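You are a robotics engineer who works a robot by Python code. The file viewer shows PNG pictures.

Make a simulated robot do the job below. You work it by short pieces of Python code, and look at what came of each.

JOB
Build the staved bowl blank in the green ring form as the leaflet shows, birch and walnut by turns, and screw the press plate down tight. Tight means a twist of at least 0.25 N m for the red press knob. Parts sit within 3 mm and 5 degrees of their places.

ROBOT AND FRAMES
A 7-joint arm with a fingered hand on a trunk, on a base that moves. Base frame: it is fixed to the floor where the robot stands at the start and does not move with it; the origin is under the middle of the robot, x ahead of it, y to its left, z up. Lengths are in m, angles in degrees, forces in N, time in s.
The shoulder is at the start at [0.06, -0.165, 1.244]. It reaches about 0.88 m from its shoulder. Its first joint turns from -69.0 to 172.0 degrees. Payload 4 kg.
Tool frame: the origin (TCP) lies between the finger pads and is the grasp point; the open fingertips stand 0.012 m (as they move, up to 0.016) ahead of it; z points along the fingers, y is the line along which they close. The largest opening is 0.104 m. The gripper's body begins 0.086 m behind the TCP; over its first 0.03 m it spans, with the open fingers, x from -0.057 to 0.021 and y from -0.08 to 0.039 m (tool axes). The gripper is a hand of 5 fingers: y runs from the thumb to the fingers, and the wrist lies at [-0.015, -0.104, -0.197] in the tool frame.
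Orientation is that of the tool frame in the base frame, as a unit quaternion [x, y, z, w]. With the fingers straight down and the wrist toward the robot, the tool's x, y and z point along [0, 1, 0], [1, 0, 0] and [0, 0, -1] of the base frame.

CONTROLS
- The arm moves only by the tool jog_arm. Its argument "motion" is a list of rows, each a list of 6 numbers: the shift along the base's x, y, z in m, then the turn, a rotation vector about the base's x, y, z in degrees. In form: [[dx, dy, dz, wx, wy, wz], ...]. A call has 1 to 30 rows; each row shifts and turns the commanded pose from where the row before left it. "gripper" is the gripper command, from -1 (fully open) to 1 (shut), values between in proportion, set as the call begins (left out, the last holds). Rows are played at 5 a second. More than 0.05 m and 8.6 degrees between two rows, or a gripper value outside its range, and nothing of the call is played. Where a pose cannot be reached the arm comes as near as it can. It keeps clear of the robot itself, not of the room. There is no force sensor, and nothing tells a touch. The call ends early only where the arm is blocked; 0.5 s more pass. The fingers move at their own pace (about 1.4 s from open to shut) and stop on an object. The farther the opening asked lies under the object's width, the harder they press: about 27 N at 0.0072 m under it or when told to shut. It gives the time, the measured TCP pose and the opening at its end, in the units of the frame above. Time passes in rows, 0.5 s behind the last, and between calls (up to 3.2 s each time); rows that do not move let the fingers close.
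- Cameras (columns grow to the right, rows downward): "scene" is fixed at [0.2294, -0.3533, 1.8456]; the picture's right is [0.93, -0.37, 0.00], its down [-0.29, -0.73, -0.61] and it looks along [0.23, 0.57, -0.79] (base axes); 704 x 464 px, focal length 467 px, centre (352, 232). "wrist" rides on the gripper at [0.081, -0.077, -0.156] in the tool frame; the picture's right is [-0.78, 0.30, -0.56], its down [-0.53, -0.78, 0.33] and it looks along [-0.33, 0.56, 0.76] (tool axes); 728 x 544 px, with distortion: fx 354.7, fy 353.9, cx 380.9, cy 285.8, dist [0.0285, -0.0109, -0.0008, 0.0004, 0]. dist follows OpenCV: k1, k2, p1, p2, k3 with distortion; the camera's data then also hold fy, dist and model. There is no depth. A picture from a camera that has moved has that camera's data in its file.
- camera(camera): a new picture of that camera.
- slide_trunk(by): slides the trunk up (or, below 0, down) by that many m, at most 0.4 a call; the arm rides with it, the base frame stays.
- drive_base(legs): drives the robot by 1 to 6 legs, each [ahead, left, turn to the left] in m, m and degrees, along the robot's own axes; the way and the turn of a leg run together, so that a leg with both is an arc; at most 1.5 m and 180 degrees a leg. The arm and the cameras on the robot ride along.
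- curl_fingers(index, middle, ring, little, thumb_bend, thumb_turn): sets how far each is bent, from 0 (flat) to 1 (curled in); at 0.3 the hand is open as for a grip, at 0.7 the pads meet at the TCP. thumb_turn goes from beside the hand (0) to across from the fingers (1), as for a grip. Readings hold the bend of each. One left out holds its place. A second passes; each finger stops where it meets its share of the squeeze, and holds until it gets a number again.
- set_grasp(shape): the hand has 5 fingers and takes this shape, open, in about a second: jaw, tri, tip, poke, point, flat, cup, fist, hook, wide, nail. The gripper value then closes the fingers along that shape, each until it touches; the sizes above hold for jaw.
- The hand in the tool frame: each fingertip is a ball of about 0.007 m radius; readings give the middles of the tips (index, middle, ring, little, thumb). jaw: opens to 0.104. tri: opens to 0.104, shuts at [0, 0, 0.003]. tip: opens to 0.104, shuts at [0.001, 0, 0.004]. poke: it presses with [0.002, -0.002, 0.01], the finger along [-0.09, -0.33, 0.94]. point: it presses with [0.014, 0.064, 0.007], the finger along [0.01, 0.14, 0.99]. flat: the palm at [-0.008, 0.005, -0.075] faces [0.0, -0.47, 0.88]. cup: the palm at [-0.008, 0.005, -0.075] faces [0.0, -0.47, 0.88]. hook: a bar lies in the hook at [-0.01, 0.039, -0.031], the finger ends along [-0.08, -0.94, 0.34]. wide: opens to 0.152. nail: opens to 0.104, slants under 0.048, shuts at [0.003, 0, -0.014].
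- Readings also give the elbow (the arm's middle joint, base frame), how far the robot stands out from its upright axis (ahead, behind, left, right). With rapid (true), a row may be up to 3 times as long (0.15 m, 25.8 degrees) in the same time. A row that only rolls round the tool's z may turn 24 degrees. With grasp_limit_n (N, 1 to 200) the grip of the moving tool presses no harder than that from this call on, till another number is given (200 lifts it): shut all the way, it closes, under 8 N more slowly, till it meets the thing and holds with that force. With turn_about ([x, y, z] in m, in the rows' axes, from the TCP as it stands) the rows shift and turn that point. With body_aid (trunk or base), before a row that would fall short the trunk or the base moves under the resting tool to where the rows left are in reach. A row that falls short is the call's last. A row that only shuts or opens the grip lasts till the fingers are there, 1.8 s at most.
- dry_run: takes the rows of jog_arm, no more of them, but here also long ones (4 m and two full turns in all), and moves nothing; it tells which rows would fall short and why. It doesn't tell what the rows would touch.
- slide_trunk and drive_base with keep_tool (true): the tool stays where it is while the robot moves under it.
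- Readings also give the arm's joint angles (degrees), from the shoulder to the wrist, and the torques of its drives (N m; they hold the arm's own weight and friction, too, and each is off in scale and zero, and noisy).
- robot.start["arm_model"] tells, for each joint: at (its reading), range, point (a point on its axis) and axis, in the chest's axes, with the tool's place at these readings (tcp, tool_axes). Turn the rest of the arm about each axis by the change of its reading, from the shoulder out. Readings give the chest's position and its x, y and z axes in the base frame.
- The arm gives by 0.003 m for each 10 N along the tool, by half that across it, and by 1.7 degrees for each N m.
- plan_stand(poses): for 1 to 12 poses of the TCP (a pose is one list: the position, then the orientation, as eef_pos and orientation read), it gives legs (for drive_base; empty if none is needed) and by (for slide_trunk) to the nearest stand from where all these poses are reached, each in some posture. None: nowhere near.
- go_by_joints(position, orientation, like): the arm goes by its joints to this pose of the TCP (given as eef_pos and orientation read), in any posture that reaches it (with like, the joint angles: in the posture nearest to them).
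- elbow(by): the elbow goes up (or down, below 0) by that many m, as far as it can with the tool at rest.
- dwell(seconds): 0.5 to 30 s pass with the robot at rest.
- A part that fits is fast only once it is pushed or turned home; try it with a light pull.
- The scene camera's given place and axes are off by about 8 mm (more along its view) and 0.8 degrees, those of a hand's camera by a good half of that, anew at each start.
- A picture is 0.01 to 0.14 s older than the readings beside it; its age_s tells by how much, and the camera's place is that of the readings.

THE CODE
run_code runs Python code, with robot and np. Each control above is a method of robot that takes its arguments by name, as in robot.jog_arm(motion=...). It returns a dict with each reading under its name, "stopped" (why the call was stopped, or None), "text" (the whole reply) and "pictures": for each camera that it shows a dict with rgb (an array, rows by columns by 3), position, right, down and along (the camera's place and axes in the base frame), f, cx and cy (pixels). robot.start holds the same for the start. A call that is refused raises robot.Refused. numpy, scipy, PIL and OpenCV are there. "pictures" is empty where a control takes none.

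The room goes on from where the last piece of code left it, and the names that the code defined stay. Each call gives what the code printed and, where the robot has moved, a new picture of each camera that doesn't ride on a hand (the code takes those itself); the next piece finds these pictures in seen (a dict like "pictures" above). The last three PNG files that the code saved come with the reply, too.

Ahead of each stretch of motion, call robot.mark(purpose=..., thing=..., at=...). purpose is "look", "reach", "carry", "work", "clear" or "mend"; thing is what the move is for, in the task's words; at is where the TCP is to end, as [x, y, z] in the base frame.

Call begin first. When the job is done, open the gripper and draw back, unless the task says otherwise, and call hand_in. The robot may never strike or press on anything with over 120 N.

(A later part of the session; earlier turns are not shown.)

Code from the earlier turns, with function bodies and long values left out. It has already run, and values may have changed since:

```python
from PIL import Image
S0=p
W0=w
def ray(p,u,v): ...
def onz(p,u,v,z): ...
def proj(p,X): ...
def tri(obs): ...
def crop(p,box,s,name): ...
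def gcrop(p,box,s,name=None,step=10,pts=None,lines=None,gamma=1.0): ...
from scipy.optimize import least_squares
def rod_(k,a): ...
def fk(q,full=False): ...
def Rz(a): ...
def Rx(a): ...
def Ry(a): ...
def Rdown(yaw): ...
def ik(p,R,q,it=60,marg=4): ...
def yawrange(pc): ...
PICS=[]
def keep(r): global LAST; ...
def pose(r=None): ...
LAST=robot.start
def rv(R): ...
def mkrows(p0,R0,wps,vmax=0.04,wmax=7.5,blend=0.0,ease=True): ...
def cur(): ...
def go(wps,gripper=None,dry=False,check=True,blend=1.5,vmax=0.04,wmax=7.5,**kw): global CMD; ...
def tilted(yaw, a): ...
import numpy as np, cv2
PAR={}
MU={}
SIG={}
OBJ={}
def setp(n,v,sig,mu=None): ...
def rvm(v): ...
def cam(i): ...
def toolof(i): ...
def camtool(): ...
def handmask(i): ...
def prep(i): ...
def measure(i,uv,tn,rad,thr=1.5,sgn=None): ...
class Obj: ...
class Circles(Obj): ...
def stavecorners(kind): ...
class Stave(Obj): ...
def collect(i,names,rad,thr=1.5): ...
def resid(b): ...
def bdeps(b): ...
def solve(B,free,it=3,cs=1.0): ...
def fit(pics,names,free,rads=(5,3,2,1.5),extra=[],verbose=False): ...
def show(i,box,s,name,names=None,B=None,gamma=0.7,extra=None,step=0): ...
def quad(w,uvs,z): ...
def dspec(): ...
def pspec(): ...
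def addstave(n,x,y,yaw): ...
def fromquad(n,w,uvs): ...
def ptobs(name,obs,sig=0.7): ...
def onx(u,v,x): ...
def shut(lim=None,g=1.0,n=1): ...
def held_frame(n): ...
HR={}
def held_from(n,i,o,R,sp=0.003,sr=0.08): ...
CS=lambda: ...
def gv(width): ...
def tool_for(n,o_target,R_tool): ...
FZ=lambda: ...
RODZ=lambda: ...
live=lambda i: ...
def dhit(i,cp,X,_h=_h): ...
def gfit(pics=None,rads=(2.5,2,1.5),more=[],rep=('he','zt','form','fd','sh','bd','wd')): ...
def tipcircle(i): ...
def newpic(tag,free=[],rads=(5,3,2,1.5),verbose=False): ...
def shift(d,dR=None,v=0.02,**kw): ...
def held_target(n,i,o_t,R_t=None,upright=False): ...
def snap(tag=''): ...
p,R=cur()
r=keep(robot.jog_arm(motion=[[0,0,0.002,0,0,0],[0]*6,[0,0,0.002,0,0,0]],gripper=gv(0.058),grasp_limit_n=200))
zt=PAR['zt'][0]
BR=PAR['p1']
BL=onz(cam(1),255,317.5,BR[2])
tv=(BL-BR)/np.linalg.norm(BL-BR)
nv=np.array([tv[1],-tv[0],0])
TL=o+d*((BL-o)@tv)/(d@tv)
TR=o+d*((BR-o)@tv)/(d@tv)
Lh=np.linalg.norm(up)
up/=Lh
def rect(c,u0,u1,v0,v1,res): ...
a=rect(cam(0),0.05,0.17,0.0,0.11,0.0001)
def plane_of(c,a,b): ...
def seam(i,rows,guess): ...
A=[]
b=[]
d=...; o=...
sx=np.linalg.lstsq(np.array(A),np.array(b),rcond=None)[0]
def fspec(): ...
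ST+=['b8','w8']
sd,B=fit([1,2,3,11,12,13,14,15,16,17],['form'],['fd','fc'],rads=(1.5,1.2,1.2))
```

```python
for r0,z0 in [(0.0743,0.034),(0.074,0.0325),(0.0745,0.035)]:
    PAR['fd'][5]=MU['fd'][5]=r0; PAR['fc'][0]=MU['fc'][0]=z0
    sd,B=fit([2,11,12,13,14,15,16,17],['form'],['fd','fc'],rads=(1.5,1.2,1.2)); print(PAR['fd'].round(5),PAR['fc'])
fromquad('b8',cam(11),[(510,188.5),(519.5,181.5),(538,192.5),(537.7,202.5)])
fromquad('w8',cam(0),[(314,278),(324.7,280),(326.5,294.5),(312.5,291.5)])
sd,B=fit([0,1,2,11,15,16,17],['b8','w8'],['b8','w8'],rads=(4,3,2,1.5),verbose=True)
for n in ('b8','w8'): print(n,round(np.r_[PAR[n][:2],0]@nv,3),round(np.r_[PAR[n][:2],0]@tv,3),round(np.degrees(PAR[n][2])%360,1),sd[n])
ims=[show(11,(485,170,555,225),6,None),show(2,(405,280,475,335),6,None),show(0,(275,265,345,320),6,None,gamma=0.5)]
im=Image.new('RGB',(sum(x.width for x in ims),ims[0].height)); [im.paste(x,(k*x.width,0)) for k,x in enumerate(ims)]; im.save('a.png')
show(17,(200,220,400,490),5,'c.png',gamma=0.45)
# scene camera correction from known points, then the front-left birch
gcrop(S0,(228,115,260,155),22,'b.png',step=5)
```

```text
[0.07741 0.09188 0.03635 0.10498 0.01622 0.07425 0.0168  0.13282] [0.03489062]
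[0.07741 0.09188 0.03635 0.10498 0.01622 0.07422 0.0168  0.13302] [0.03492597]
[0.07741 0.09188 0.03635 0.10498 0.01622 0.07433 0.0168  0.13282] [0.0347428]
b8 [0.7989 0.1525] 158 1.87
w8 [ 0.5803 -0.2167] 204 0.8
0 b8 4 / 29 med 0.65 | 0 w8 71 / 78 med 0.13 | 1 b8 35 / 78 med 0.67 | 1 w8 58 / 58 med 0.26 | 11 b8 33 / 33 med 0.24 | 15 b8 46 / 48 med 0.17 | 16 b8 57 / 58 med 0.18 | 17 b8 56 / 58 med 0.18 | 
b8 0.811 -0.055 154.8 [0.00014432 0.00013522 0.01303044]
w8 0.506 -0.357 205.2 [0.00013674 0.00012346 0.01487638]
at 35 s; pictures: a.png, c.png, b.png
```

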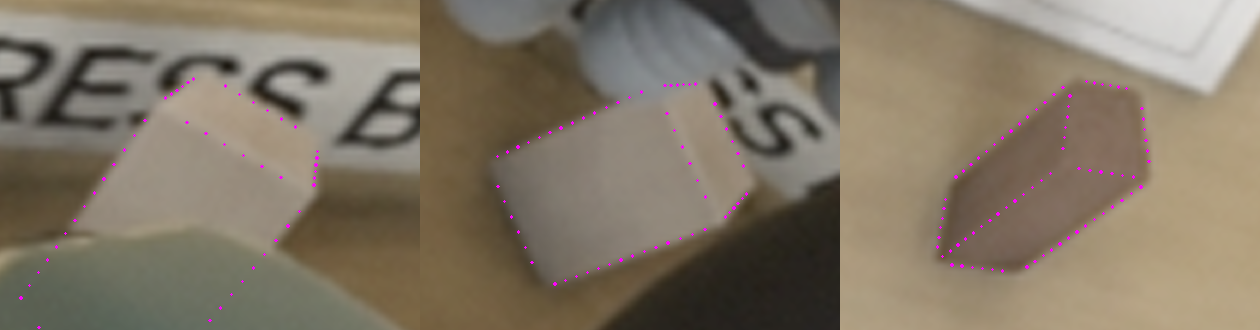

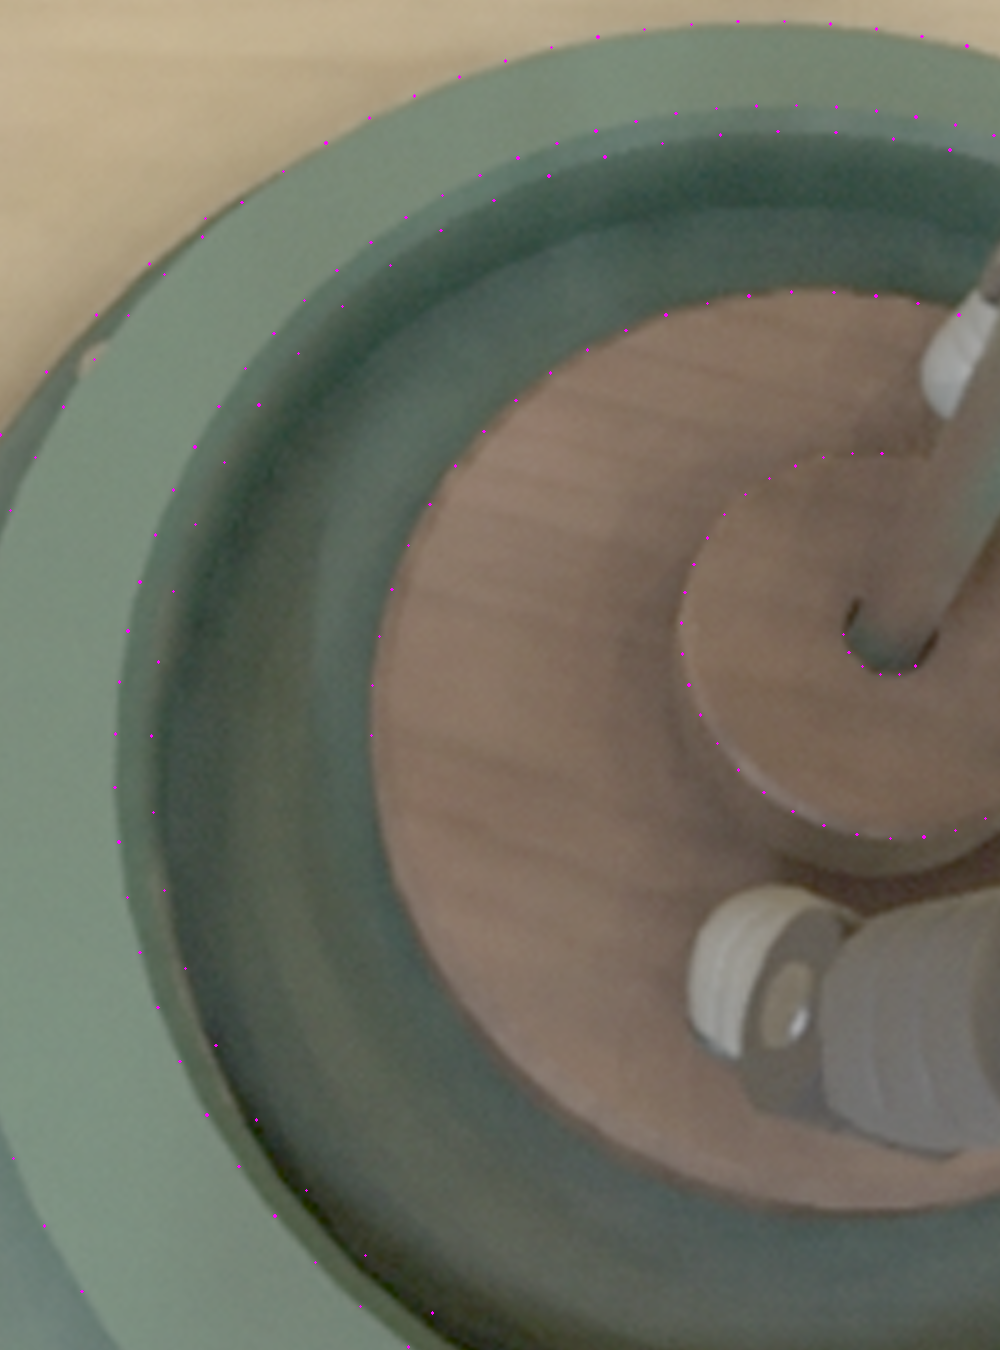

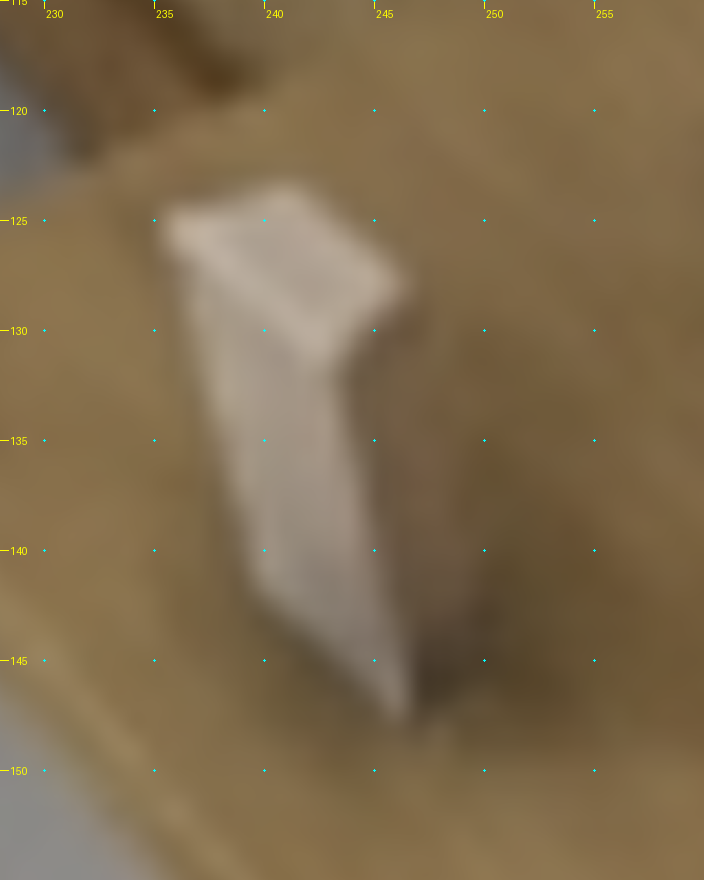

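```python
# scene camera: correct by known points
obsS=[(np.r_[PAR['form'],RODZ()],(375.7,195)),(np.r_[PAR['disk'],zt+0.0267],(281.2,121.2)),(np.r_[PAR['plate'],zt+0.0345],(341,138.8)),(BR,(518,420.5)),(BL,(390,280)),(TL,(451.5,183.5)),(TR,(619,327))]
def scam(x):
    R=rvm(x[3:])@np.stack([S0['right'],S0['down'],S0['along']],1); d=dict(S0); d.update(position=S0['position']+x[:3],right=R[:,0],down=R[:,1],along=R[:,2]); return d
s=least_squares(lambda x:np.r_[np.concatenate([proj(scam(x),X)[0]-uv for X,uv in obsS]),x[:3]/0.008,x[3:]/0.014],np.zeros(6)); SX=s.x; SC=scam(SX); print(SX,s.fun.round(1))
fromquad('b2',SC,[(235.3,124.5),(241.5,123.3),(246.5,128),(242.7,131.8)]); ST.append('b2')
HEAD=np.degrees(np.arctan2(nv[1],nv[0])); PHI0=15.0
def nt(X): X=np.atleast_2d(X); return np.stack([X[:,:2]@nv[:2],X[:,:2]@tv[:2]],1)
HS=np.array([(0,.024,.004,.007),(.002,.03,-.012,.009),(.004,.036,-.036,.0105),(.005,.03,-.055,.012),(.003,.018,-.078,.02),
 (-.011,.026,-.032,.010),(-.011,.002,-.034,.009),(-.028,.022,-.037,.010),(-.028,-.002,-.04,.009),(-.046,.016,-.047,.010),(-.02,.018,-.078,.02),(-.04,.01,-.082,.019),
 (0,-.025,.003,.0085),(0,-.031,-.02,.012),(0,-.043,-.048,.017),(-.002,-.045,-.078,.024),(-.003,-.02,-.105,.025),(-.033,-.02,-.105,.025),(-.015,-.05,-.128,.036),(-.015,-.074,-.157,.04),(-.015,-.104,-.197,.052),
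 (.086,-.083,-.163,.026),(.06,-.09,-.175,.015)])
def clearance(p,R,elbow=None,skip=(),detail=False,staves=None):
    C=HS[:,:3]@R.T+p; r=HS[:,3].copy()
    if elbow is not None:
        wr=C[20]; s=np.linspace(0.1,1,10)[:,None]; C=np.vstack([C,wr*(1-s)+elbow*s]); r=np.r_[r,np.full(9,0.042),0.06]
    N=nt(C); out={}
    out['wall']=(0.8745-N[:,0]-r).min()
    out['rail']=(np.hypot(np.maximum(0.853-N[:,0],0),np.maximum(C[:,2]-0.903,0))-r).min()
    u=np.clip((C-BL)@(-tv),0,0.421); v=np.clip((C-BL)@up,0,0.302); out['leaf']=(np.linalg.norm(C-(BL-u[:,None]*tv+v[:,None]*up),axis=1)-r).min()-0.003
    out['rod']=(np.hypot(np.linalg.norm(C[:,:2]-PAR['form'],axis=1),np.maximum(C[:,2]-RODZ(),0))-r-0.004).min()
    best=1
    for n in (staves if staves is not None else ST):
        if n in skip: continue
        L=(C[:,:2]-PAR[n][:2])@Rz(np.degrees(PAR[n][2]))[:2,:2]; hw=0.019 if n[0]=='b' else 0.0097
        d=np.sqrt(np.maximum(np.abs(L[:,0])-0.0093,0)**2+np.maximum(np.abs(L[:,1])-hw,0)**2+np.maximum(C[:,2]-zt-0.0672,0)**2)-r
        best=min(best,d.min())
    out['stave']=best
    return out if detail else min(out.values())
PIN=np.array([0.0005,-0.001,0.0036]); GD=0.013
def grip_pose(xy,ztop,psi,a,b=0):
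    R=Rdown(psi)@Ry(a)@Rx(b); return np.r_[xy,ztop-GD]-R@PIN,R
def chest(stand):
    n_,t_,h,z=stand; return n_*nv+t_*tv+[0,0,z],Rz(HEAD+h)
def ikw(stand,xy,ztop,psi,a,b=0):
    cp,cR=chest(stand); q=np.array([75,60,-80,120,-130,70,-95.])
    for s in np.linspace(0,1,2+int(abs(psi-HEAD)/25)):
        p,R=grip_pose(xy,ztop,HEAD-10+s*(psi-HEAD+10),a,b); q,e=ik(cR.T@(p-cp),cR.T@R,q,20)
    q,e=ik(cR.T@(p-cp),cR.T@R,q,30)
    el=cR@fk(q,True)[2][3]+cp
    return q,e,el,p,R
print(LAST['elbow'],nt(np.array(LAST['chest position'])),nt(np.array(LAST['elbow'])))
for n in ST:
    y=np.degrees(PAR[n][2]); s=''
    for pol in (1,-1):
        psi=(y+(0 if pol>0 else 180)-HEAD+240)%360-240+HEAD
        cl=[(round(clearance(*grip_pose(PAR[n][:2],zt+0.0672,psi,a),skip=[n])*1e3),a) for a in (0,10,-10,20,-20,30)]
        s+=' | %+d psi %4.0f %s'%(pol,psi,cl)
    print(n,nt(np.r_[PAR[n][:2],0])[0].round(3),s)
```

```text
[-0.00191685 -0.01535863  0.01095474 -0.01721075  0.01127647 -0.00128918] [-0.2 -0.4 -0.4 -0.  -0.4 -0.   0.2  0.7 -0.2  0.5  1.2 -0.6 -0.2  0.  -0.2 -1.9  1.4 -1.2  0.8 -0.1]
b2 [0.3215 0.7832] 198 1.77
[0.3372, -0.0287, 1.1654] [[0.13205113 0.3508769 ]] [[ 0.31888257 -0.11332006]]
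b3 [0.563 0.424]  | +1 psi   66 [(27, 0), (31, 10), (23, -10), (32, 20), (20, -20), (28, 30)] | -1 psi -114 [(21, 0), (13, 10), (28, -10), (6, 20), (31, -20), (-2, 30)]
w3 [0.503 0.426]  | +1 psi   -4 [(6, 0), (9, 10), (4, -10), (11, 20), (1, -20), (12, 30)] | -1 psi -184 [(7, 0), (4, 10), (11, -10), (1, 20), (11, -20), (-2, 30)]
w4 [0.522 0.319]  | +1 psi  -84 [(51, 0), (47, 10), (52, -10), (44, 20), (48, -20), (41, 30)] | -1 psi   96 [(42, 0), (30, 10), (52, -10), (18, 20), (49, -20), (8, 30)]
b1 [0.781 0.675]  | +1 psi  -83 [(-29, 0), (1, 10), (-57, -10), (4, 20), (-80, -20), (4, 30)] | -1 psi   97 [(5, 0), (6, 10), (4, -10), (-27, 20), (4, -20), (-57, 30)]
w1 [0.787 0.732]  | +1 psi  -57 [(6, 0), (10, 10), (-20, -10), (9, 20), (-43, -20), (6, 30)] | -1 psi  123 [(-11, 0), (-44, 10), (9, -10), (-76, 20), (7, -20), (-105, 30)]
w2 [0.814 0.611]  | +1 psi -185 [(-94, 0), (-106, 10), (-82, -10), (-117, 20), (-71, -20), (-127, 30)] | -1 psi   -5 [(4, 0), (4, 10), (3, -10), (5, 20), (1, -20), (5, 30)]
b6 [0.788 0.171]  | +1 psi  -15 [(30, 0), (31, 10), (28, -10), (25, 20), (27, -20), (21, 30)] | -1 psi -195 [(-62, 0), (-79, 10), (-45, -10), (-96, 20), (-28, -20), (-111, 30)]
b7 [0.795 0.076]  | +1 psi  -30 [(27, 0), (29, 10), (25, -10), (24, 20), (14, -20), (6, 30)] | -1 psi -210 [(-56, 0), (-81, 10), (-32, -10), (-104, 20), (-7, -20), (-126, 30)]
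b4 [0.623 0.338]  | +1 psi  -15 [(46, 0), (49, 10), (41, -10), (42, 20), (36, -20), (35, 30)] | -1 psi -195 [(50, 0), (47, 10), (45, -10), (43, 20), (19, -20), (39, 30)]
b5 [0.804 0.327]  | +1 psi  -46 [(10, 0), (27, 10), (-14, -10), (29, 20), (-35, -20), (30, 30)] | -1 psi  134 [(-46, 0), (-76, 10), (-15, -10), (-105, 20), (15, -20), (-131, 30)]
w6 [ 0.509 -0.187]  | +1 psi -101 [(-2, 0), (0, 10), (-7, -10), (2, 20), (-21, -20), (5, 30)] | -1 psi   79 [(1, 0), (0, 10), (3, -10), (-2, 20), (4, -20), (-4, 30)]
w7 [ 0.508 -0.233]  | +1 psi  -84 [(-1, 0), (-1, 10), (-1, -10), (-1, 20), (-27, -20), (-2, 30)] | -1 psi   96 [(-5, 0), (-6, 10), (-5, -10), (-5, 20), (-5, -20), (-3, 30)]
w5 [ 0.515 -0.012]  | +1 psi  -22 [(35, 0), (35, 10), (34, -10), (35, 20), (32, -20), (35, 30)] | -1 psi -202 [(27, 0), (7, 10), (35, -10), (-17, 20), (35, -20), (-41, 30)]
b8 [ 0.811 -0.055]  | +1 psi -205 [(-78, 0), (-100, 10), (-55, -10), (-121, 20), (-33, -20), (-141, 30)] | -1 psi  -25 [(-37, 0), (-53, 10), (-14, -10), (-44, 20), (7, -20), (-36, 30)]
w8 [ 0.506 -0.357]  | +1 psi -155 [(29, 0), (32, 10), (24, -10), (31, 20), (15, -20), (28, 30)] | -1 psi   25 [(39, 0), (39, 10), (39, -10), (39, 20), (39, -20), (38, 30)]
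b2 [0.51  0.676]  | +1 psi -162 [(190, 0), (191, 10), (164, -10), (188, 20), (133, -20), (183, 30)] | -1 psi   18 [(182, 0), (173, 10), (193, -10), (158, 20), (205, -20), (142, 30)]
at 35 s; pictures: none, as the robot has not moved
```

```python
def slot_xy(k,rad=None):
    rad=rad or (0.0625 if k%2==0 else 0.0641); a=np.radians(PHI0+22.5*k); return PAR['form']+rad*np.array([np.cos(a),np.sin(a)])
picks=[('b4',-15,0),('b5',-46,10),('w4',-84,0),('w4',96,0),('b3',-114,0),('w3',-184,0),('b2',18,0),('w2',-5,0),('b1',97,0),('b1',-83,20),('w1',-57,10),('w5',-202,0),('w5',-22,0),('b8',-25,-20),('b6',-15,0),('b7',-30,0),('w6',-101,20),('w7',-84,0),('w8',25,0),('w8',-155,0)]
stands={'A':(0.132,0.351,0,1.245),'A+':(0.19,0.351,0,1.33),'L':(0.2,0.52,0,1.245),'R':(0.14,0.12,0,1.245)}
for n,psi,a in picks:
    s='%s %4d %3d'%(n,psi,a)
    for sn,st in stands.items():
        q,e,el,p,R=ikw(st,PAR[n][:2],zt+0.0672,psi,a)
        s+=' | %s '%sn+('--- %3.0f                       '%(e*1e3) if e>0.002 else 'j4 %3.0f j5 %4.0f j6 %3.0f j7 %4.0f c %3.0f'%(q[3],q[4],q[5],q[6],1e3*clearance(p,R,el,staves=[])))
    print(s)
for k,psi in [(0,15),(1,37.5),(1,-142.5),(2,-120),(3,-97.5),(4,-75),(5,-52.5),(6,-30),(7,-7.5),(8,15),(9,37.5),(9,-142.5),(10,-120),(11,-97.5),(12,-75),(13,-52.5),(14,-30),(15,-7.5)]:
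    s='k%-2d %4d   '%(k,psi)
    for sn,st in stands.items():
        q,e,el,p,R=ikw(st,slot_xy(k),zt+0.084,psi,0)
        s+=' | %s '%sn+('--- %3.0f                       '%(e*1e3) if e>0.002 else 'j4 %3.0f j5 %4.0f j6 %3.0f j7 %4.0f c %3.0f'%(q[3],q[4],q[5],q[6],1e3*clearance(p,R,el,staves=[])))
    print(s)
```

```text
b4  -15   0 | A j4 110 j5 -131 j6  86 j7  -50 c 102 | A+ j4 111 j5 -141 j6  88 j7  -39 c 102 | L j4 132 j5 -150 j6  88 j7  -66 c 102 | R j4  74 j5 -121 j6  92 j7  -53 c 102
b5  -46  10 | A j4  65 j5 -122 j6  81 j7  -50 c  27 | A+ j4  72 j5 -129 j6  80 j7  -38 c  27 | L j4  94 j5 -133 j6  81 j7  -49 c  27 | R --- 333                       
w4  -84   0 | A j4 105 j5  -85 j6  95 j7   12 c 140 | A+ j4 106 j5  -97 j6  95 j7   21 c 140 | L j4 131 j5 -106 j6 101 j7   11 c 140 | R ---  78                       
w4   96   0 | A --- 132                        | A+ j4 121 j5 -140 j6  17 j7 -156 c 106 | L --- 388                        | R j4 104 j5 -117 j6  23 j7 -143 c 106
b3 -114   0 | A j4  73 j5  -68 j6  99 j7   23 c 168 | A+ j4  77 j5  -79 j6  96 j7   31 c 168 | L j4 109 j5  -78 j6  94 j7   30 c 168 | R --- 303                       
w3 -184   0 | A j4  91 j5  -64 j6  77 j7   86 c 148 | A+ j4  94 j5  -79 j6  74 j7   90 c 138 | L j4 117 j5  -71 j6  79 j7   82 c 156 | R ---  71                       
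b2   18   0 | A ---  84                        | A+ --- 106                        | L j4 120 j5 -133 j6  90 j7  -43 c 224 | R --- 638                       
w2   -5   0 | A --- 317                        | A+ --- 193                        | L j4  75 j5 -127 j6  74 j7  -76 c   4 | R --- 699                       
b1   97   0 | A --- 486                        | A+ --- 477                        | L --- 305                        | R --- 795                       
b1  -83  20 | A --- 410                        | A+ --- 435                        | L --- 118                        | R --- 721                       
w1  -57  10 | A --- 596                        | A+ --- 490                        | L --- 181                        | R --- 799                       
w5 -202   0 | A j4  86 j5  -64 j6  93 j7   48 c  27 | A+ j4  90 j5  -70 j6  83 j7   45 c  27 | L j4  69 j5  -70 j6 101 j7   22 c  27 | R j4 105 j5  -66 j6  78 j7   82 c  27
w5  -22   0 | A j4 130 j5 -153 j6  65 j7  -81 c  35 | A+ --- 114                        | L j4 115 j5 -142 j6  35 j7 -106 c  35 | R j4 137 j5 -142 j6  97 j7  -39 c  35
b8  -25 -20 | A j4  51 j5 -125 j6  66 j7 -115 c -17 | A+ j4  62 j5 -133 j6  63 j7 -103 c -16 | L j4  51 j5 -124 j6  54 j7 -129 c   2 | R j4  58 j5 -122 j6  82 j7  -96 c -31
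b6  -15   0 | A j4  83 j5 -133 j6  66 j7  -88 c  30 | A+ j4  89 j5 -144 j6  64 j7  -75 c  30 | L j4  94 j5 -137 j6  59 j7 -102 c  30 | R j4  67 j5 -125 j6  75 j7  -75 c  30
b7  -30   0 | A j4  76 j5 -130 j6  68 j7  -85 c  27 | A+ j4  83 j5 -140 j6  65 j7  -73 c  27 | L j4  82 j5 -132 j6  59 j7 -100 c  27 | R j4  70 j5 -123 j6  79 j7  -68 c  27
w6 -101  20 | A j4 109 j5 -138 j6  83 j7  -23 c  47 | A+ ---  39                        | L ---  98                        | R j4 128 j5 -124 j6 105 j7   17 c  47
w7  -84   0 | A j4  95 j5 -129 j6  80 j7  -62 c  38 | A+ j4  96 j5 -135 j6  67 j7  -50 c  38 | L j4  69 j5 -119 j6  57 j7  -86 c  38 | R j4 122 j5 -124 j6 102 j7  -26 c  38
w8   25   0 | A --- 576                        | A+ --- 638                        | L --- 801                        | R --- 185                       
w8 -155   0 | A --- 153                        | A+ ---   7                        | L --- 164                        | R j4  84 j5  -89 j6 103 j7    1 c  29
k0    15    | A j4 108 j5 -138 j6  58 j7 -112 c  -1 | A+ j4 111 j5 -155 j6  56 j7 -105 c  -1 | L j4 110 j5 -128 j6  41 j7 -135 c  -1 | R j4  99 j5 -135 j6  69 j7  -85 c  -1
k1    37    | A j4 105 j5 -125 j6  42 j7 -137 c   0 | A+ j4 109 j5 -145 j6  41 j7 -129 c   0 | L ---  27                        | R j4  98 j5 -135 j6  56 j7 -108 c   0
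k1  -142    | A j4  54 j5  -67 j6 104 j7   10 c  13 | A+ j4  66 j5  -75 j6  97 j7   18 c  13 | L j4  75 j5  -78 j6 102 j7    5 c  13 | R ---  64                       
k2  -120    | A j4  67 j5  -75 j6 101 j7    1 c  11 | A+ j4  76 j5  -84 j6  97 j7   10 c  11 | L j4  89 j5  -89 j6 101 j7   -3 c  11 | R ---  16                       
k3   -97    | A j4  81 j5  -86 j6  99 j7   -7 c  13 | A+ j4  88 j5  -95 j6  96 j7    2 c  13 | L j4 103 j5 -102 j6 100 j7  -13 c  13 | R j4  45 j5  -79 j6 107 j7   -7 c  13
k4   -75    | A j4  97 j5  -98 j6  97 j7  -16 c  11 | A+ j4 101 j5 -108 j6  96 j7   -6 c  11 | L j4 117 j5 -117 j6 100 j7  -25 c  11 | R j4  65 j5  -86 j6 102 j7  -13 c  11
k5   -52    | A j4 111 j5 -113 j6  95 j7  -26 c  13 | A+ j4 114 j5 -124 j6  96 j7  -16 c  13 | L j4 128 j5 -136 j6  98 j7  -45 c  13 | R j4  82 j5  -96 j6  97 j7  -21 c  13
k6   -30    | A j4 123 j5 -131 j6  93 j7  -44 c  11 | A+ j4 124 j5 -144 j6  94 j7  -33 c  11 | L j4 135 j5 -150 j6  85 j7  -70 c  11 | R j4  99 j5 -108 j6  93 j7  -30 c  11
k7    -7    | A j4 131 j5 -148 j6  85 j7  -72 c  13 | A+ ---  32                        | L j4 136 j5 -154 j6  60 j7  -91 c  13 | R j4 112 j5 -124 j6  88 j7  -42 c  13
k8    15    | A j4 132 j5 -150 j6  67 j7 -104 c  11 | A+ ---  90                        | L j4 130 j5 -142 j6  35 j7 -123 c  11 | R j4 122 j5 -140 j6  81 j7  -64 c  11
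k9    37    | A j4 126 j5 -134 j6  44 j7 -137 c  13 | A+ j4 127 j5 -157 j6  39 j7 -129 c  13 | L --- 110                        | R j4 125 j5 -147 j6  69 j7  -98 c  13
k9  -142    | A j4  92 j5  -72 j6  98 j7   26 c   0 | A+ j4  97 j5  -83 j6  93 j7   32 c   0 | L j4 101 j5  -87 j6 103 j7   11 c   0 | R j4  78 j5  -60 j6  95 j7   42 c   0
k10 -120    | A j4  95 j5  -82 j6 100 j7    9 c  -1 | A+ j4 100 j5  -94 j6  96 j7   16 c  -1 | L j4 104 j5 -101 j6 104 j7   -7 c  -1 | R j4  79 j5  -66 j6  98 j7   24 c  -1
k11  -97    | A j4  99 j5  -96 j6  99 j7   -9 c   0 | A+ j4 103 j5 -107 j6  97 j7   -1 c   0 | L j4 108 j5 -116 j6 102 j7  -28 c   0 | R j4  83 j5  -76 j6  98 j7    6 c   0
k12  -75    | A j4 102 j5 -111 j6  97 j7  -27 c  -1 | A+ j4 107 j5 -121 j6  95 j7  -19 c  -1 | L j4 111 j5 -129 j6  96 j7  -48 c  -1 | R j4  87 j5  -89 j6  97 j7  -11 c  -1
k13  -52    | A j4 106 j5 -125 j6  92 j7  -47 c   0 | A+ j4 109 j5 -136 j6  90 j7  -38 c   0 | L j4 113 j5 -138 j6  85 j7  -68 c   0 | R j4  91 j5 -104 j6  94 j7  -28 c   0
k14  -30    | A j4 108 j5 -136 j6  83 j7  -67 c  -1 | A+ j4 111 j5 -148 j6  81 j7  -57 c  -1 | L j4 114 j5 -142 j6  71 j7  -87 c  -1 | R j4  95 j5 -118 j6  89 j7  -45 c  -1
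k15   -7    | A j4 108 j5 -141 j6  71 j7  -89 c   0 | A+ j4 112 j5 -155 j6  69 j7  -79 c   0 | L j4 112 j5 -139 j6  55 j7 -108 c   0 | R j4  98 j5 -129 j6  80 j7  -65 c   0
at 35 s; pictures: none, as the robot has not moved
```

```python
ct=camtool()
def sph(u,v,rpx,x=0):
    o,d=ray(ct,u,v); t=(x-o[0])/d[0]; X=o+d*t; o2,d2=ray(ct,u,v+rpx); return X.round(4),round(t*np.linalg.norm(d2-d),4)
print('pic7 (shut)',PICS[7]['rd']['fingertips'][4],'IP',sph(371,372,1,0.009),'pic9',sph(363,402,1,0.009))
for x in (0,-0.005,0.005):
    print(x,'pic9 MCP',sph(425,415,31,x),'thenar',sph(458,385,50,x),sph(495,362,55,x))
gcrop(cam(10),(320,270,560,480),5.5,'a.png',gamma=0.45)
gcrop(cam(7),(320,270,560,480),5.5,'b.png',gamma=0.45)
gcrop(seen['scene'],(320,150,420,260),11,'c.png')
```

```text
pic7 (shut) [0.0002, -0.0135, 0.0026] IP (array([ 0.009 , -0.0223, -0.0146]), np.float64(0.0004)) pic9 (array([ 0.009 , -0.0367, -0.0167]), np.float64(0.0004))
0 pic9 MCP (array([ 0.    , -0.0403, -0.0485]), np.float64(0.0102)) thenar (array([ 0.    , -0.0304, -0.0627]), np.float64(0.0161)) (array([ 0.    , -0.0242, -0.0778]), np.float64(0.0169))
-0.005 pic9 MCP (array([-0.005 , -0.0378, -0.042 ]), np.float64(0.0109)) thenar (array([-0.005 , -0.0273, -0.057 ]), np.float64(0.0171)) (array([-0.005 , -0.0207, -0.0731]), np.float64(0.0179))
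0.005 pic9 MCP (array([ 0.005 , -0.0428, -0.055 ]), np.float64(0.0096)) thenar (array([ 0.005 , -0.0334, -0.0683]), np.float64(0.0151)) (array([ 0.005 , -0.0277, -0.0824]), np.float64(0.0159))
at 35 s; pictures: a.png, b.png, c.png
```

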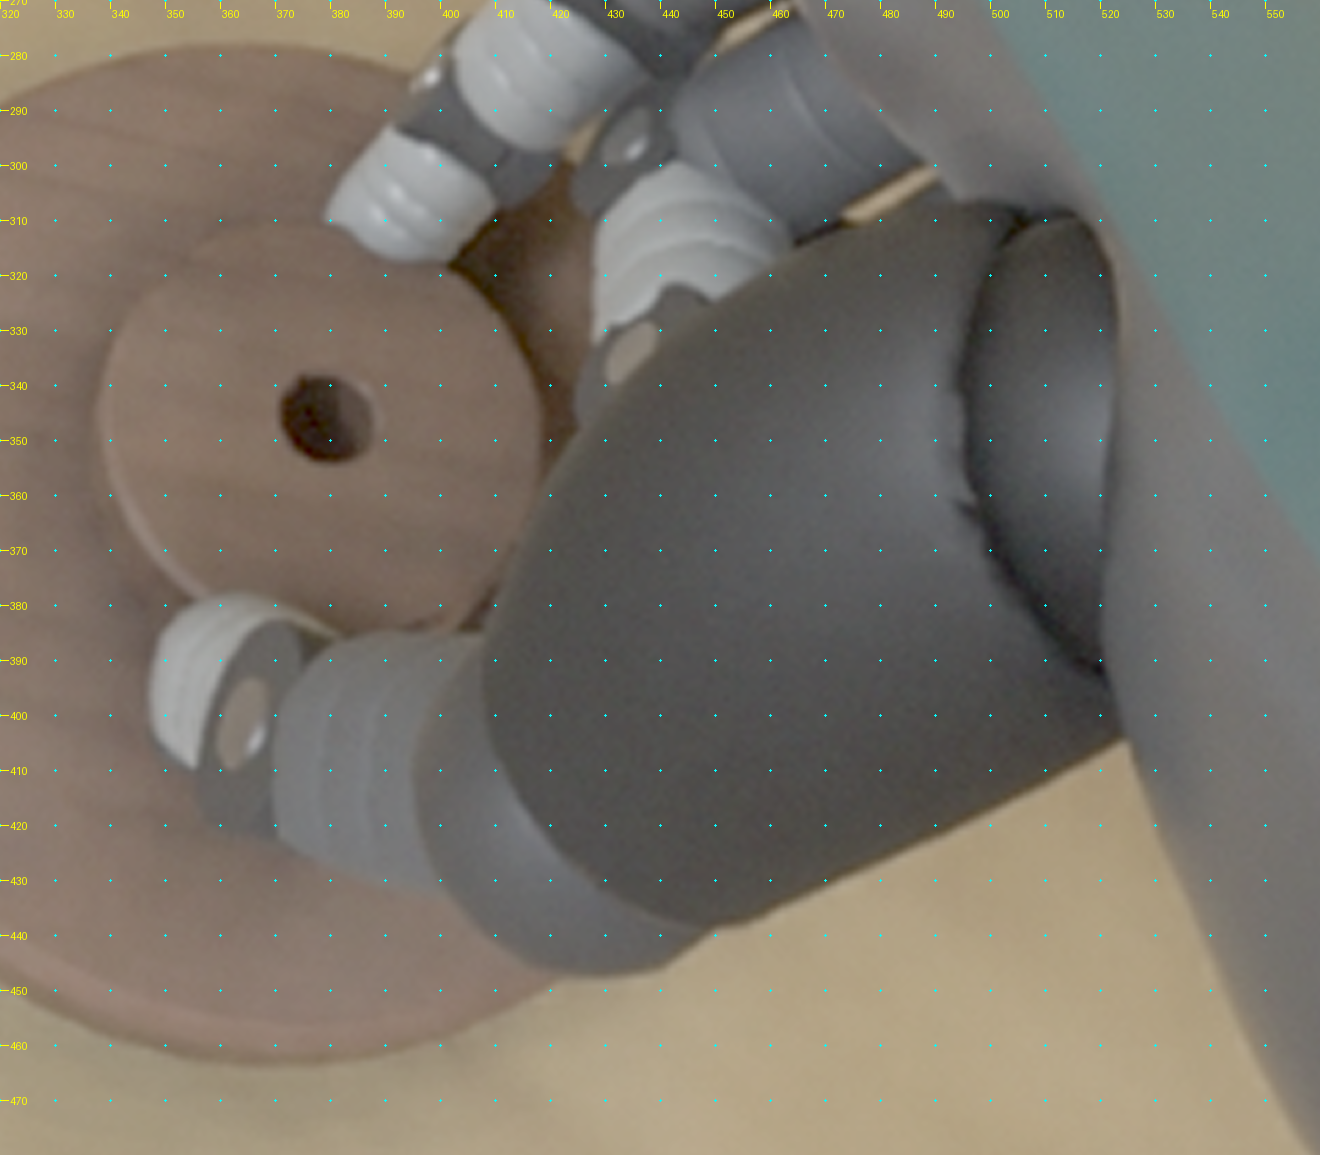

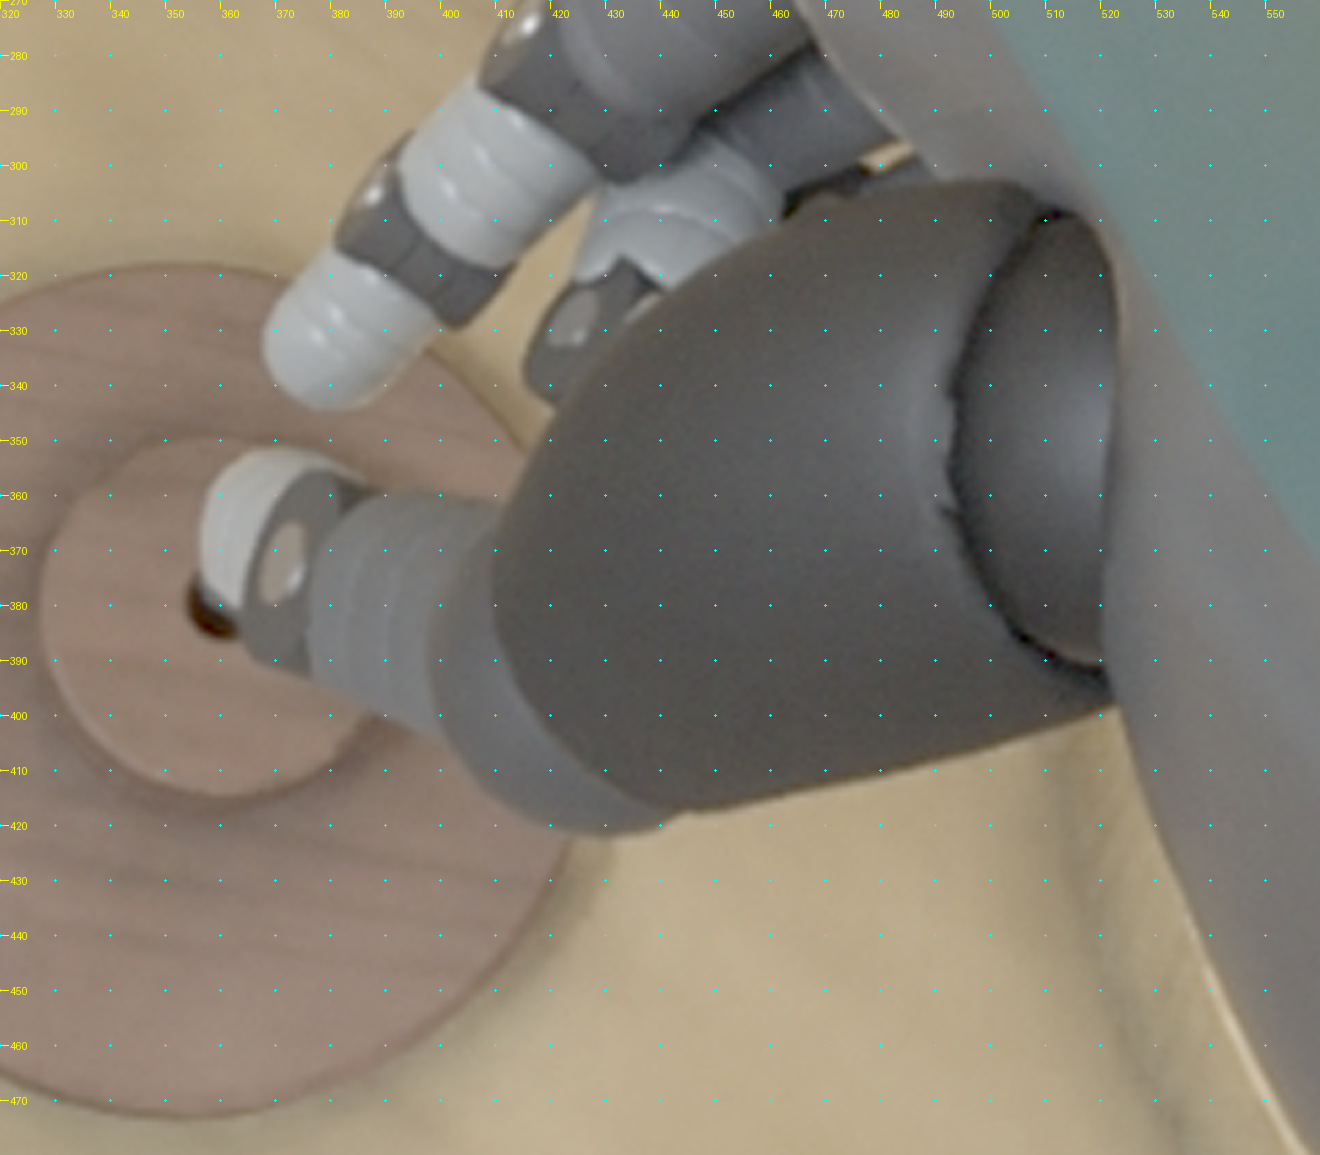

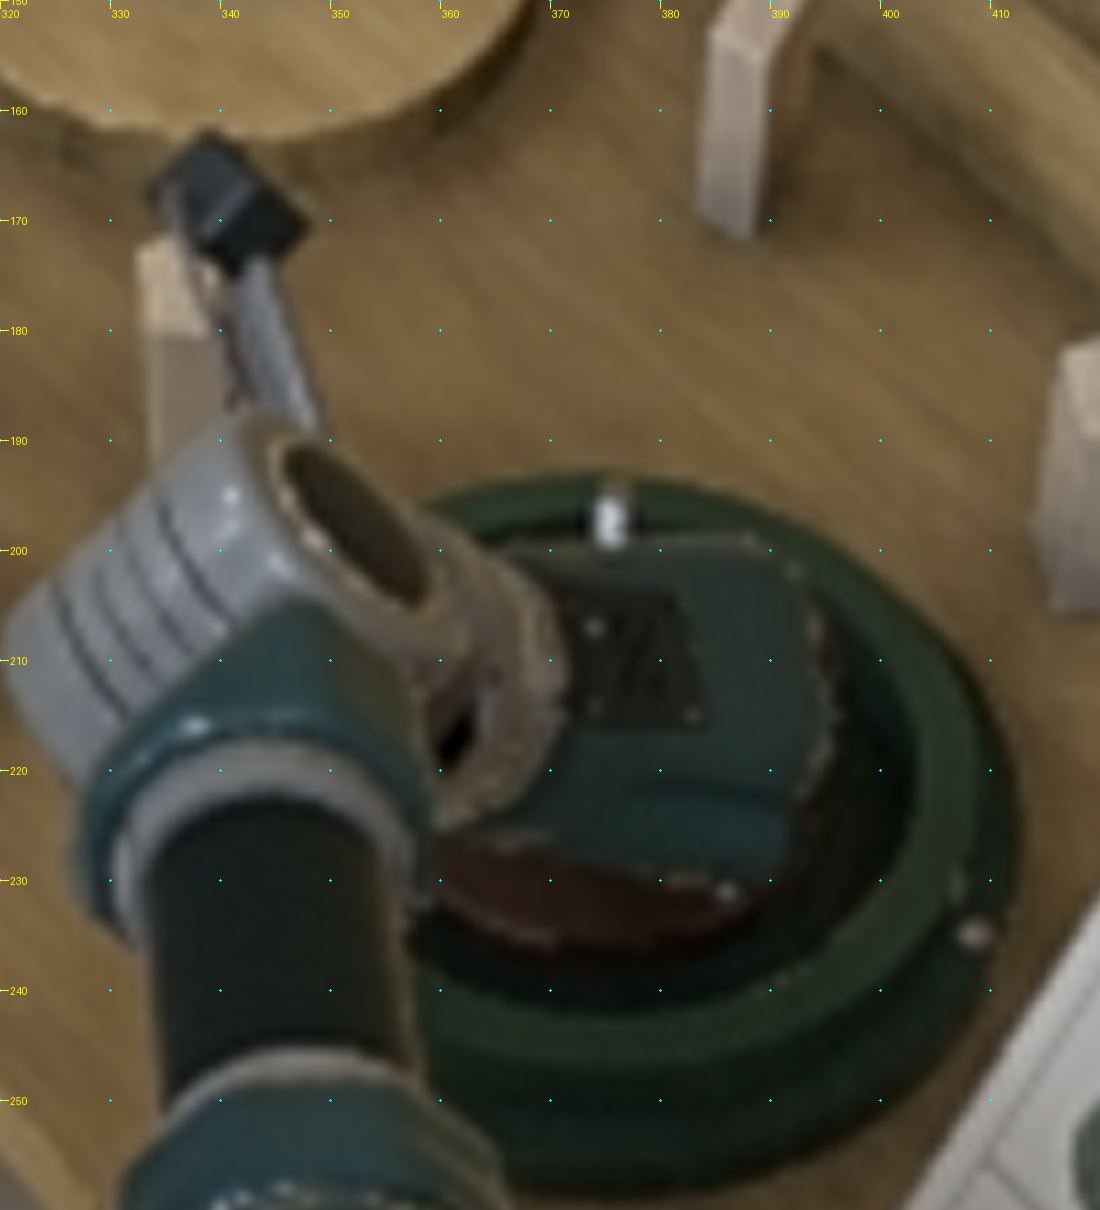

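```python
HS[12]=(0,-.023,.003,.0085);HS[13]=(0,-.033,-.016,.011);HS[14]=(0,-.039,-.047,.012);HS[15]=(0,-.028,-.068,.019)
SH=lambda:PAR['sh'][0]
ONTAB=list(ST); PLACED={}
def obst(): return ONTAB+list(PLACED.values())
def stave_boxdist(C,n):
    o,R=OBJ[n].frame(len(PICS)-1); L=(C-o)@R; K=stavecorners(OBJ[n].kind); d=np.full(len(C),-1.0)
    for k in range(4):
        e=K[(k+1)%4]-K[k]; nn=np.array([e[1],-e[0]])/np.linalg.norm(e); d=np.maximum(d,(L[:,:2]-K[k])@nn)
    dz=L[:,2]-SH()
    return np.where((d>0)&(dz>0),np.hypot(d,dz),np.maximum(d,dz))
PLATE_ON_TABLE=True
def clr(p,R,held=None,skip=()):
    out=clearance(p,R,detail=True,staves=[]); del out['stave']
    C=HS[:,:3]@R.T+p; r=HS[:,3]
    for n in obst():
        if n not in skip: out[n]=(stave_boxdist(C,n)-r).min()
    if held:
        h=PAR[held]; K=stavecorners(OBJ[held].kind); K=np.vstack([K,(K+np.roll(K,1,0))/2]); V=np.vstack([np.c_[K,np.full(8,z)] for z in (0,0.02,0.04,SH())])
        V=(V@(rvm(h[3:])@HR[held]).T+h[:3])@R.T+p
        for n in obst():
            if n not in skip: out['h-'+n]=stave_boxdist(V,n).min()
        rr=np.linalg.norm(V[:,:2]-PAR['form'],axis=1)
        out['h-rod']=np.hypot(np.maximum(rr-0.004,0),np.maximum(V[:,2]-RODZ(),0)).min()
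        out['h-ring']=np.hypot(np.maximum(np.maximum(rr-0.106,0.0743-rr),0),np.maximum(V[:,2]-zt-0.0364,0)).min()
        out['h-plate']=np.hypot(np.maximum(np.linalg.norm(V[:,:2]-PAR['plate'],axis=1)-0.088,0),np.maximum(V[:,2]-zt-0.035,0)).min()
        u=np.clip((V-BL)@(-tv),0,0.421); v=np.clip((V-BL)@up,0,0.302); out['h-leaf']=np.linalg.norm(V-(BL-u[:,None]*tv+v[:,None]*up),axis=1).min()
    return out
def pathcheck(wps,held=None,skip=(),blend=1.5,vmax=0.04,wmax=7.5,lim=0.015):
    p,R=cur(); rows=mkrows(p,R,wps,vmax,wmax,blend); best={}
    for j,w_ in enumerate(rows):
        for s in range(3):
            p=p+np.array(w_[:3])/3; R=rvm(np.radians(w_[3:])/3)@R
            for k,v in clr(p,R,held,skip).items():
                if k not in best or v<best[k][0]: best[k]=(v,j)
    d=robot.dry_run(motion=rows[:30]) if len(rows)<=30 else robot.dry_run(motion=[list(np.r_[np.add(rows[j],rows[j+1])[:3],rv(rvm(np.radians(rows[j+1][3:]))@rvm(np.radians(rows[j][3:])))]) if j+1<len(rows) else rows[j] for j in range(0,len(rows),2)])
    ok=d['text'].startswith('every row')
    print('path',len(rows),'rows; reach',ok,'' if ok else d['text'],{k:(round(v*1e3,1),j) for k,(v,j) in best.items() if v<lim})
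    return ok,min(v for v,j in best.values())
def yawof(R): return np.degrees(np.arctan2(R[1,1],R[0,1]))
PSI=-10.0; TILT=23.0
def sweep(p0,p1,psi0,psi1,a0,a1,n=None):
    n=n or max(1,int(np.ceil(abs(psi1-psi0)/60)))
    return [(np.array(p0)+(np.array(p1)-p0)*s,tilted(psi0+(psi1-psi0)*s,a0+(a1-a0)*s)) for s in np.arange(1,n+1)/n]
def psi_for(n,near):
    y=np.degrees(PAR[n][2]); return near+((y-near+90)%180-90)
n='b4'; psi=psi_for(n,-15); g,Rg=grip_pose(PAR[n][:2],zt+SH(),psi,0)
p,R=cur()
wps=[(p+[0,0,0.10],R,0.03),(p+[-0.01,0.03,0.115],tilted(-11,18)),(g+[0,0,0.075],Rg),(g+[0,0,0.035],Rg,0.025)]
ok,c=pathcheck(wps,skip=[n]); print(psi)
```

```text
path 11 rows; reach True  {'rod': (np.float64(8.5), 0)}
-15.05082105613593
at 35 s; pictures: scene
```

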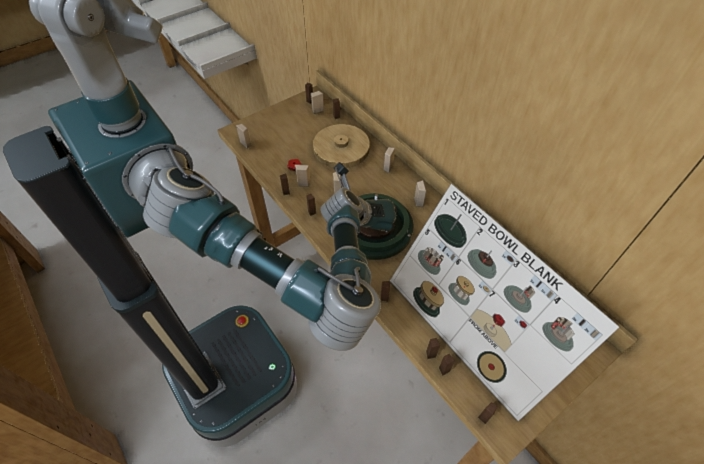

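```python
robot.mark(purpose='reach',thing='birch stave',at=g.tolist())
r=go(wps,check=False); PSI=psi;TILT=0
i,sd,B=newpic('hover '+n,[n,'disk3'],verbose=True)
print(PAR[n],PAR['c%d'%i]*1e3,PAR['disk3'][:2]-PAR['form'],PAR['disk3'][2])
show(i,(100,100,620,544),2.6,'a.png')
```

```text
rows 11 at [0.5181 0.4842 0.9345] err mm [ 0.3  0.3 -0.2] deg [-0.23  0.11  0.26] w 0.0577 q [79.8, 25.6, -98.7, 113.1, -136.1, 100.2, -61.7]
pic 18 hover b4 [0.5181 0.4842 0.9345]
18 form 54 / 58 med 0.26 | 18 plate 102 / 106 med 0.13 | 18 b3 34 / 40 med 0.71 | 18 w4 42 / 47 med 0.48 | 18 b6 60 / 64 med 0.24 | 18 b7 40 / 40 med 0.36 | 18 b4 76 / 78 med 0.15 | 18 b5 78 / 78 med 0.15 | 18 b8 49 / 50 med 0.19 | 
[0.51691212 0.48470324 6.01368289] [-0.74520121  0.81150366  0.97974241 -0.15557812  0.73799867  0.84366027] [0.00009926 0.00006981] 0.016
at 38 s; pictures: scene, a.png
```

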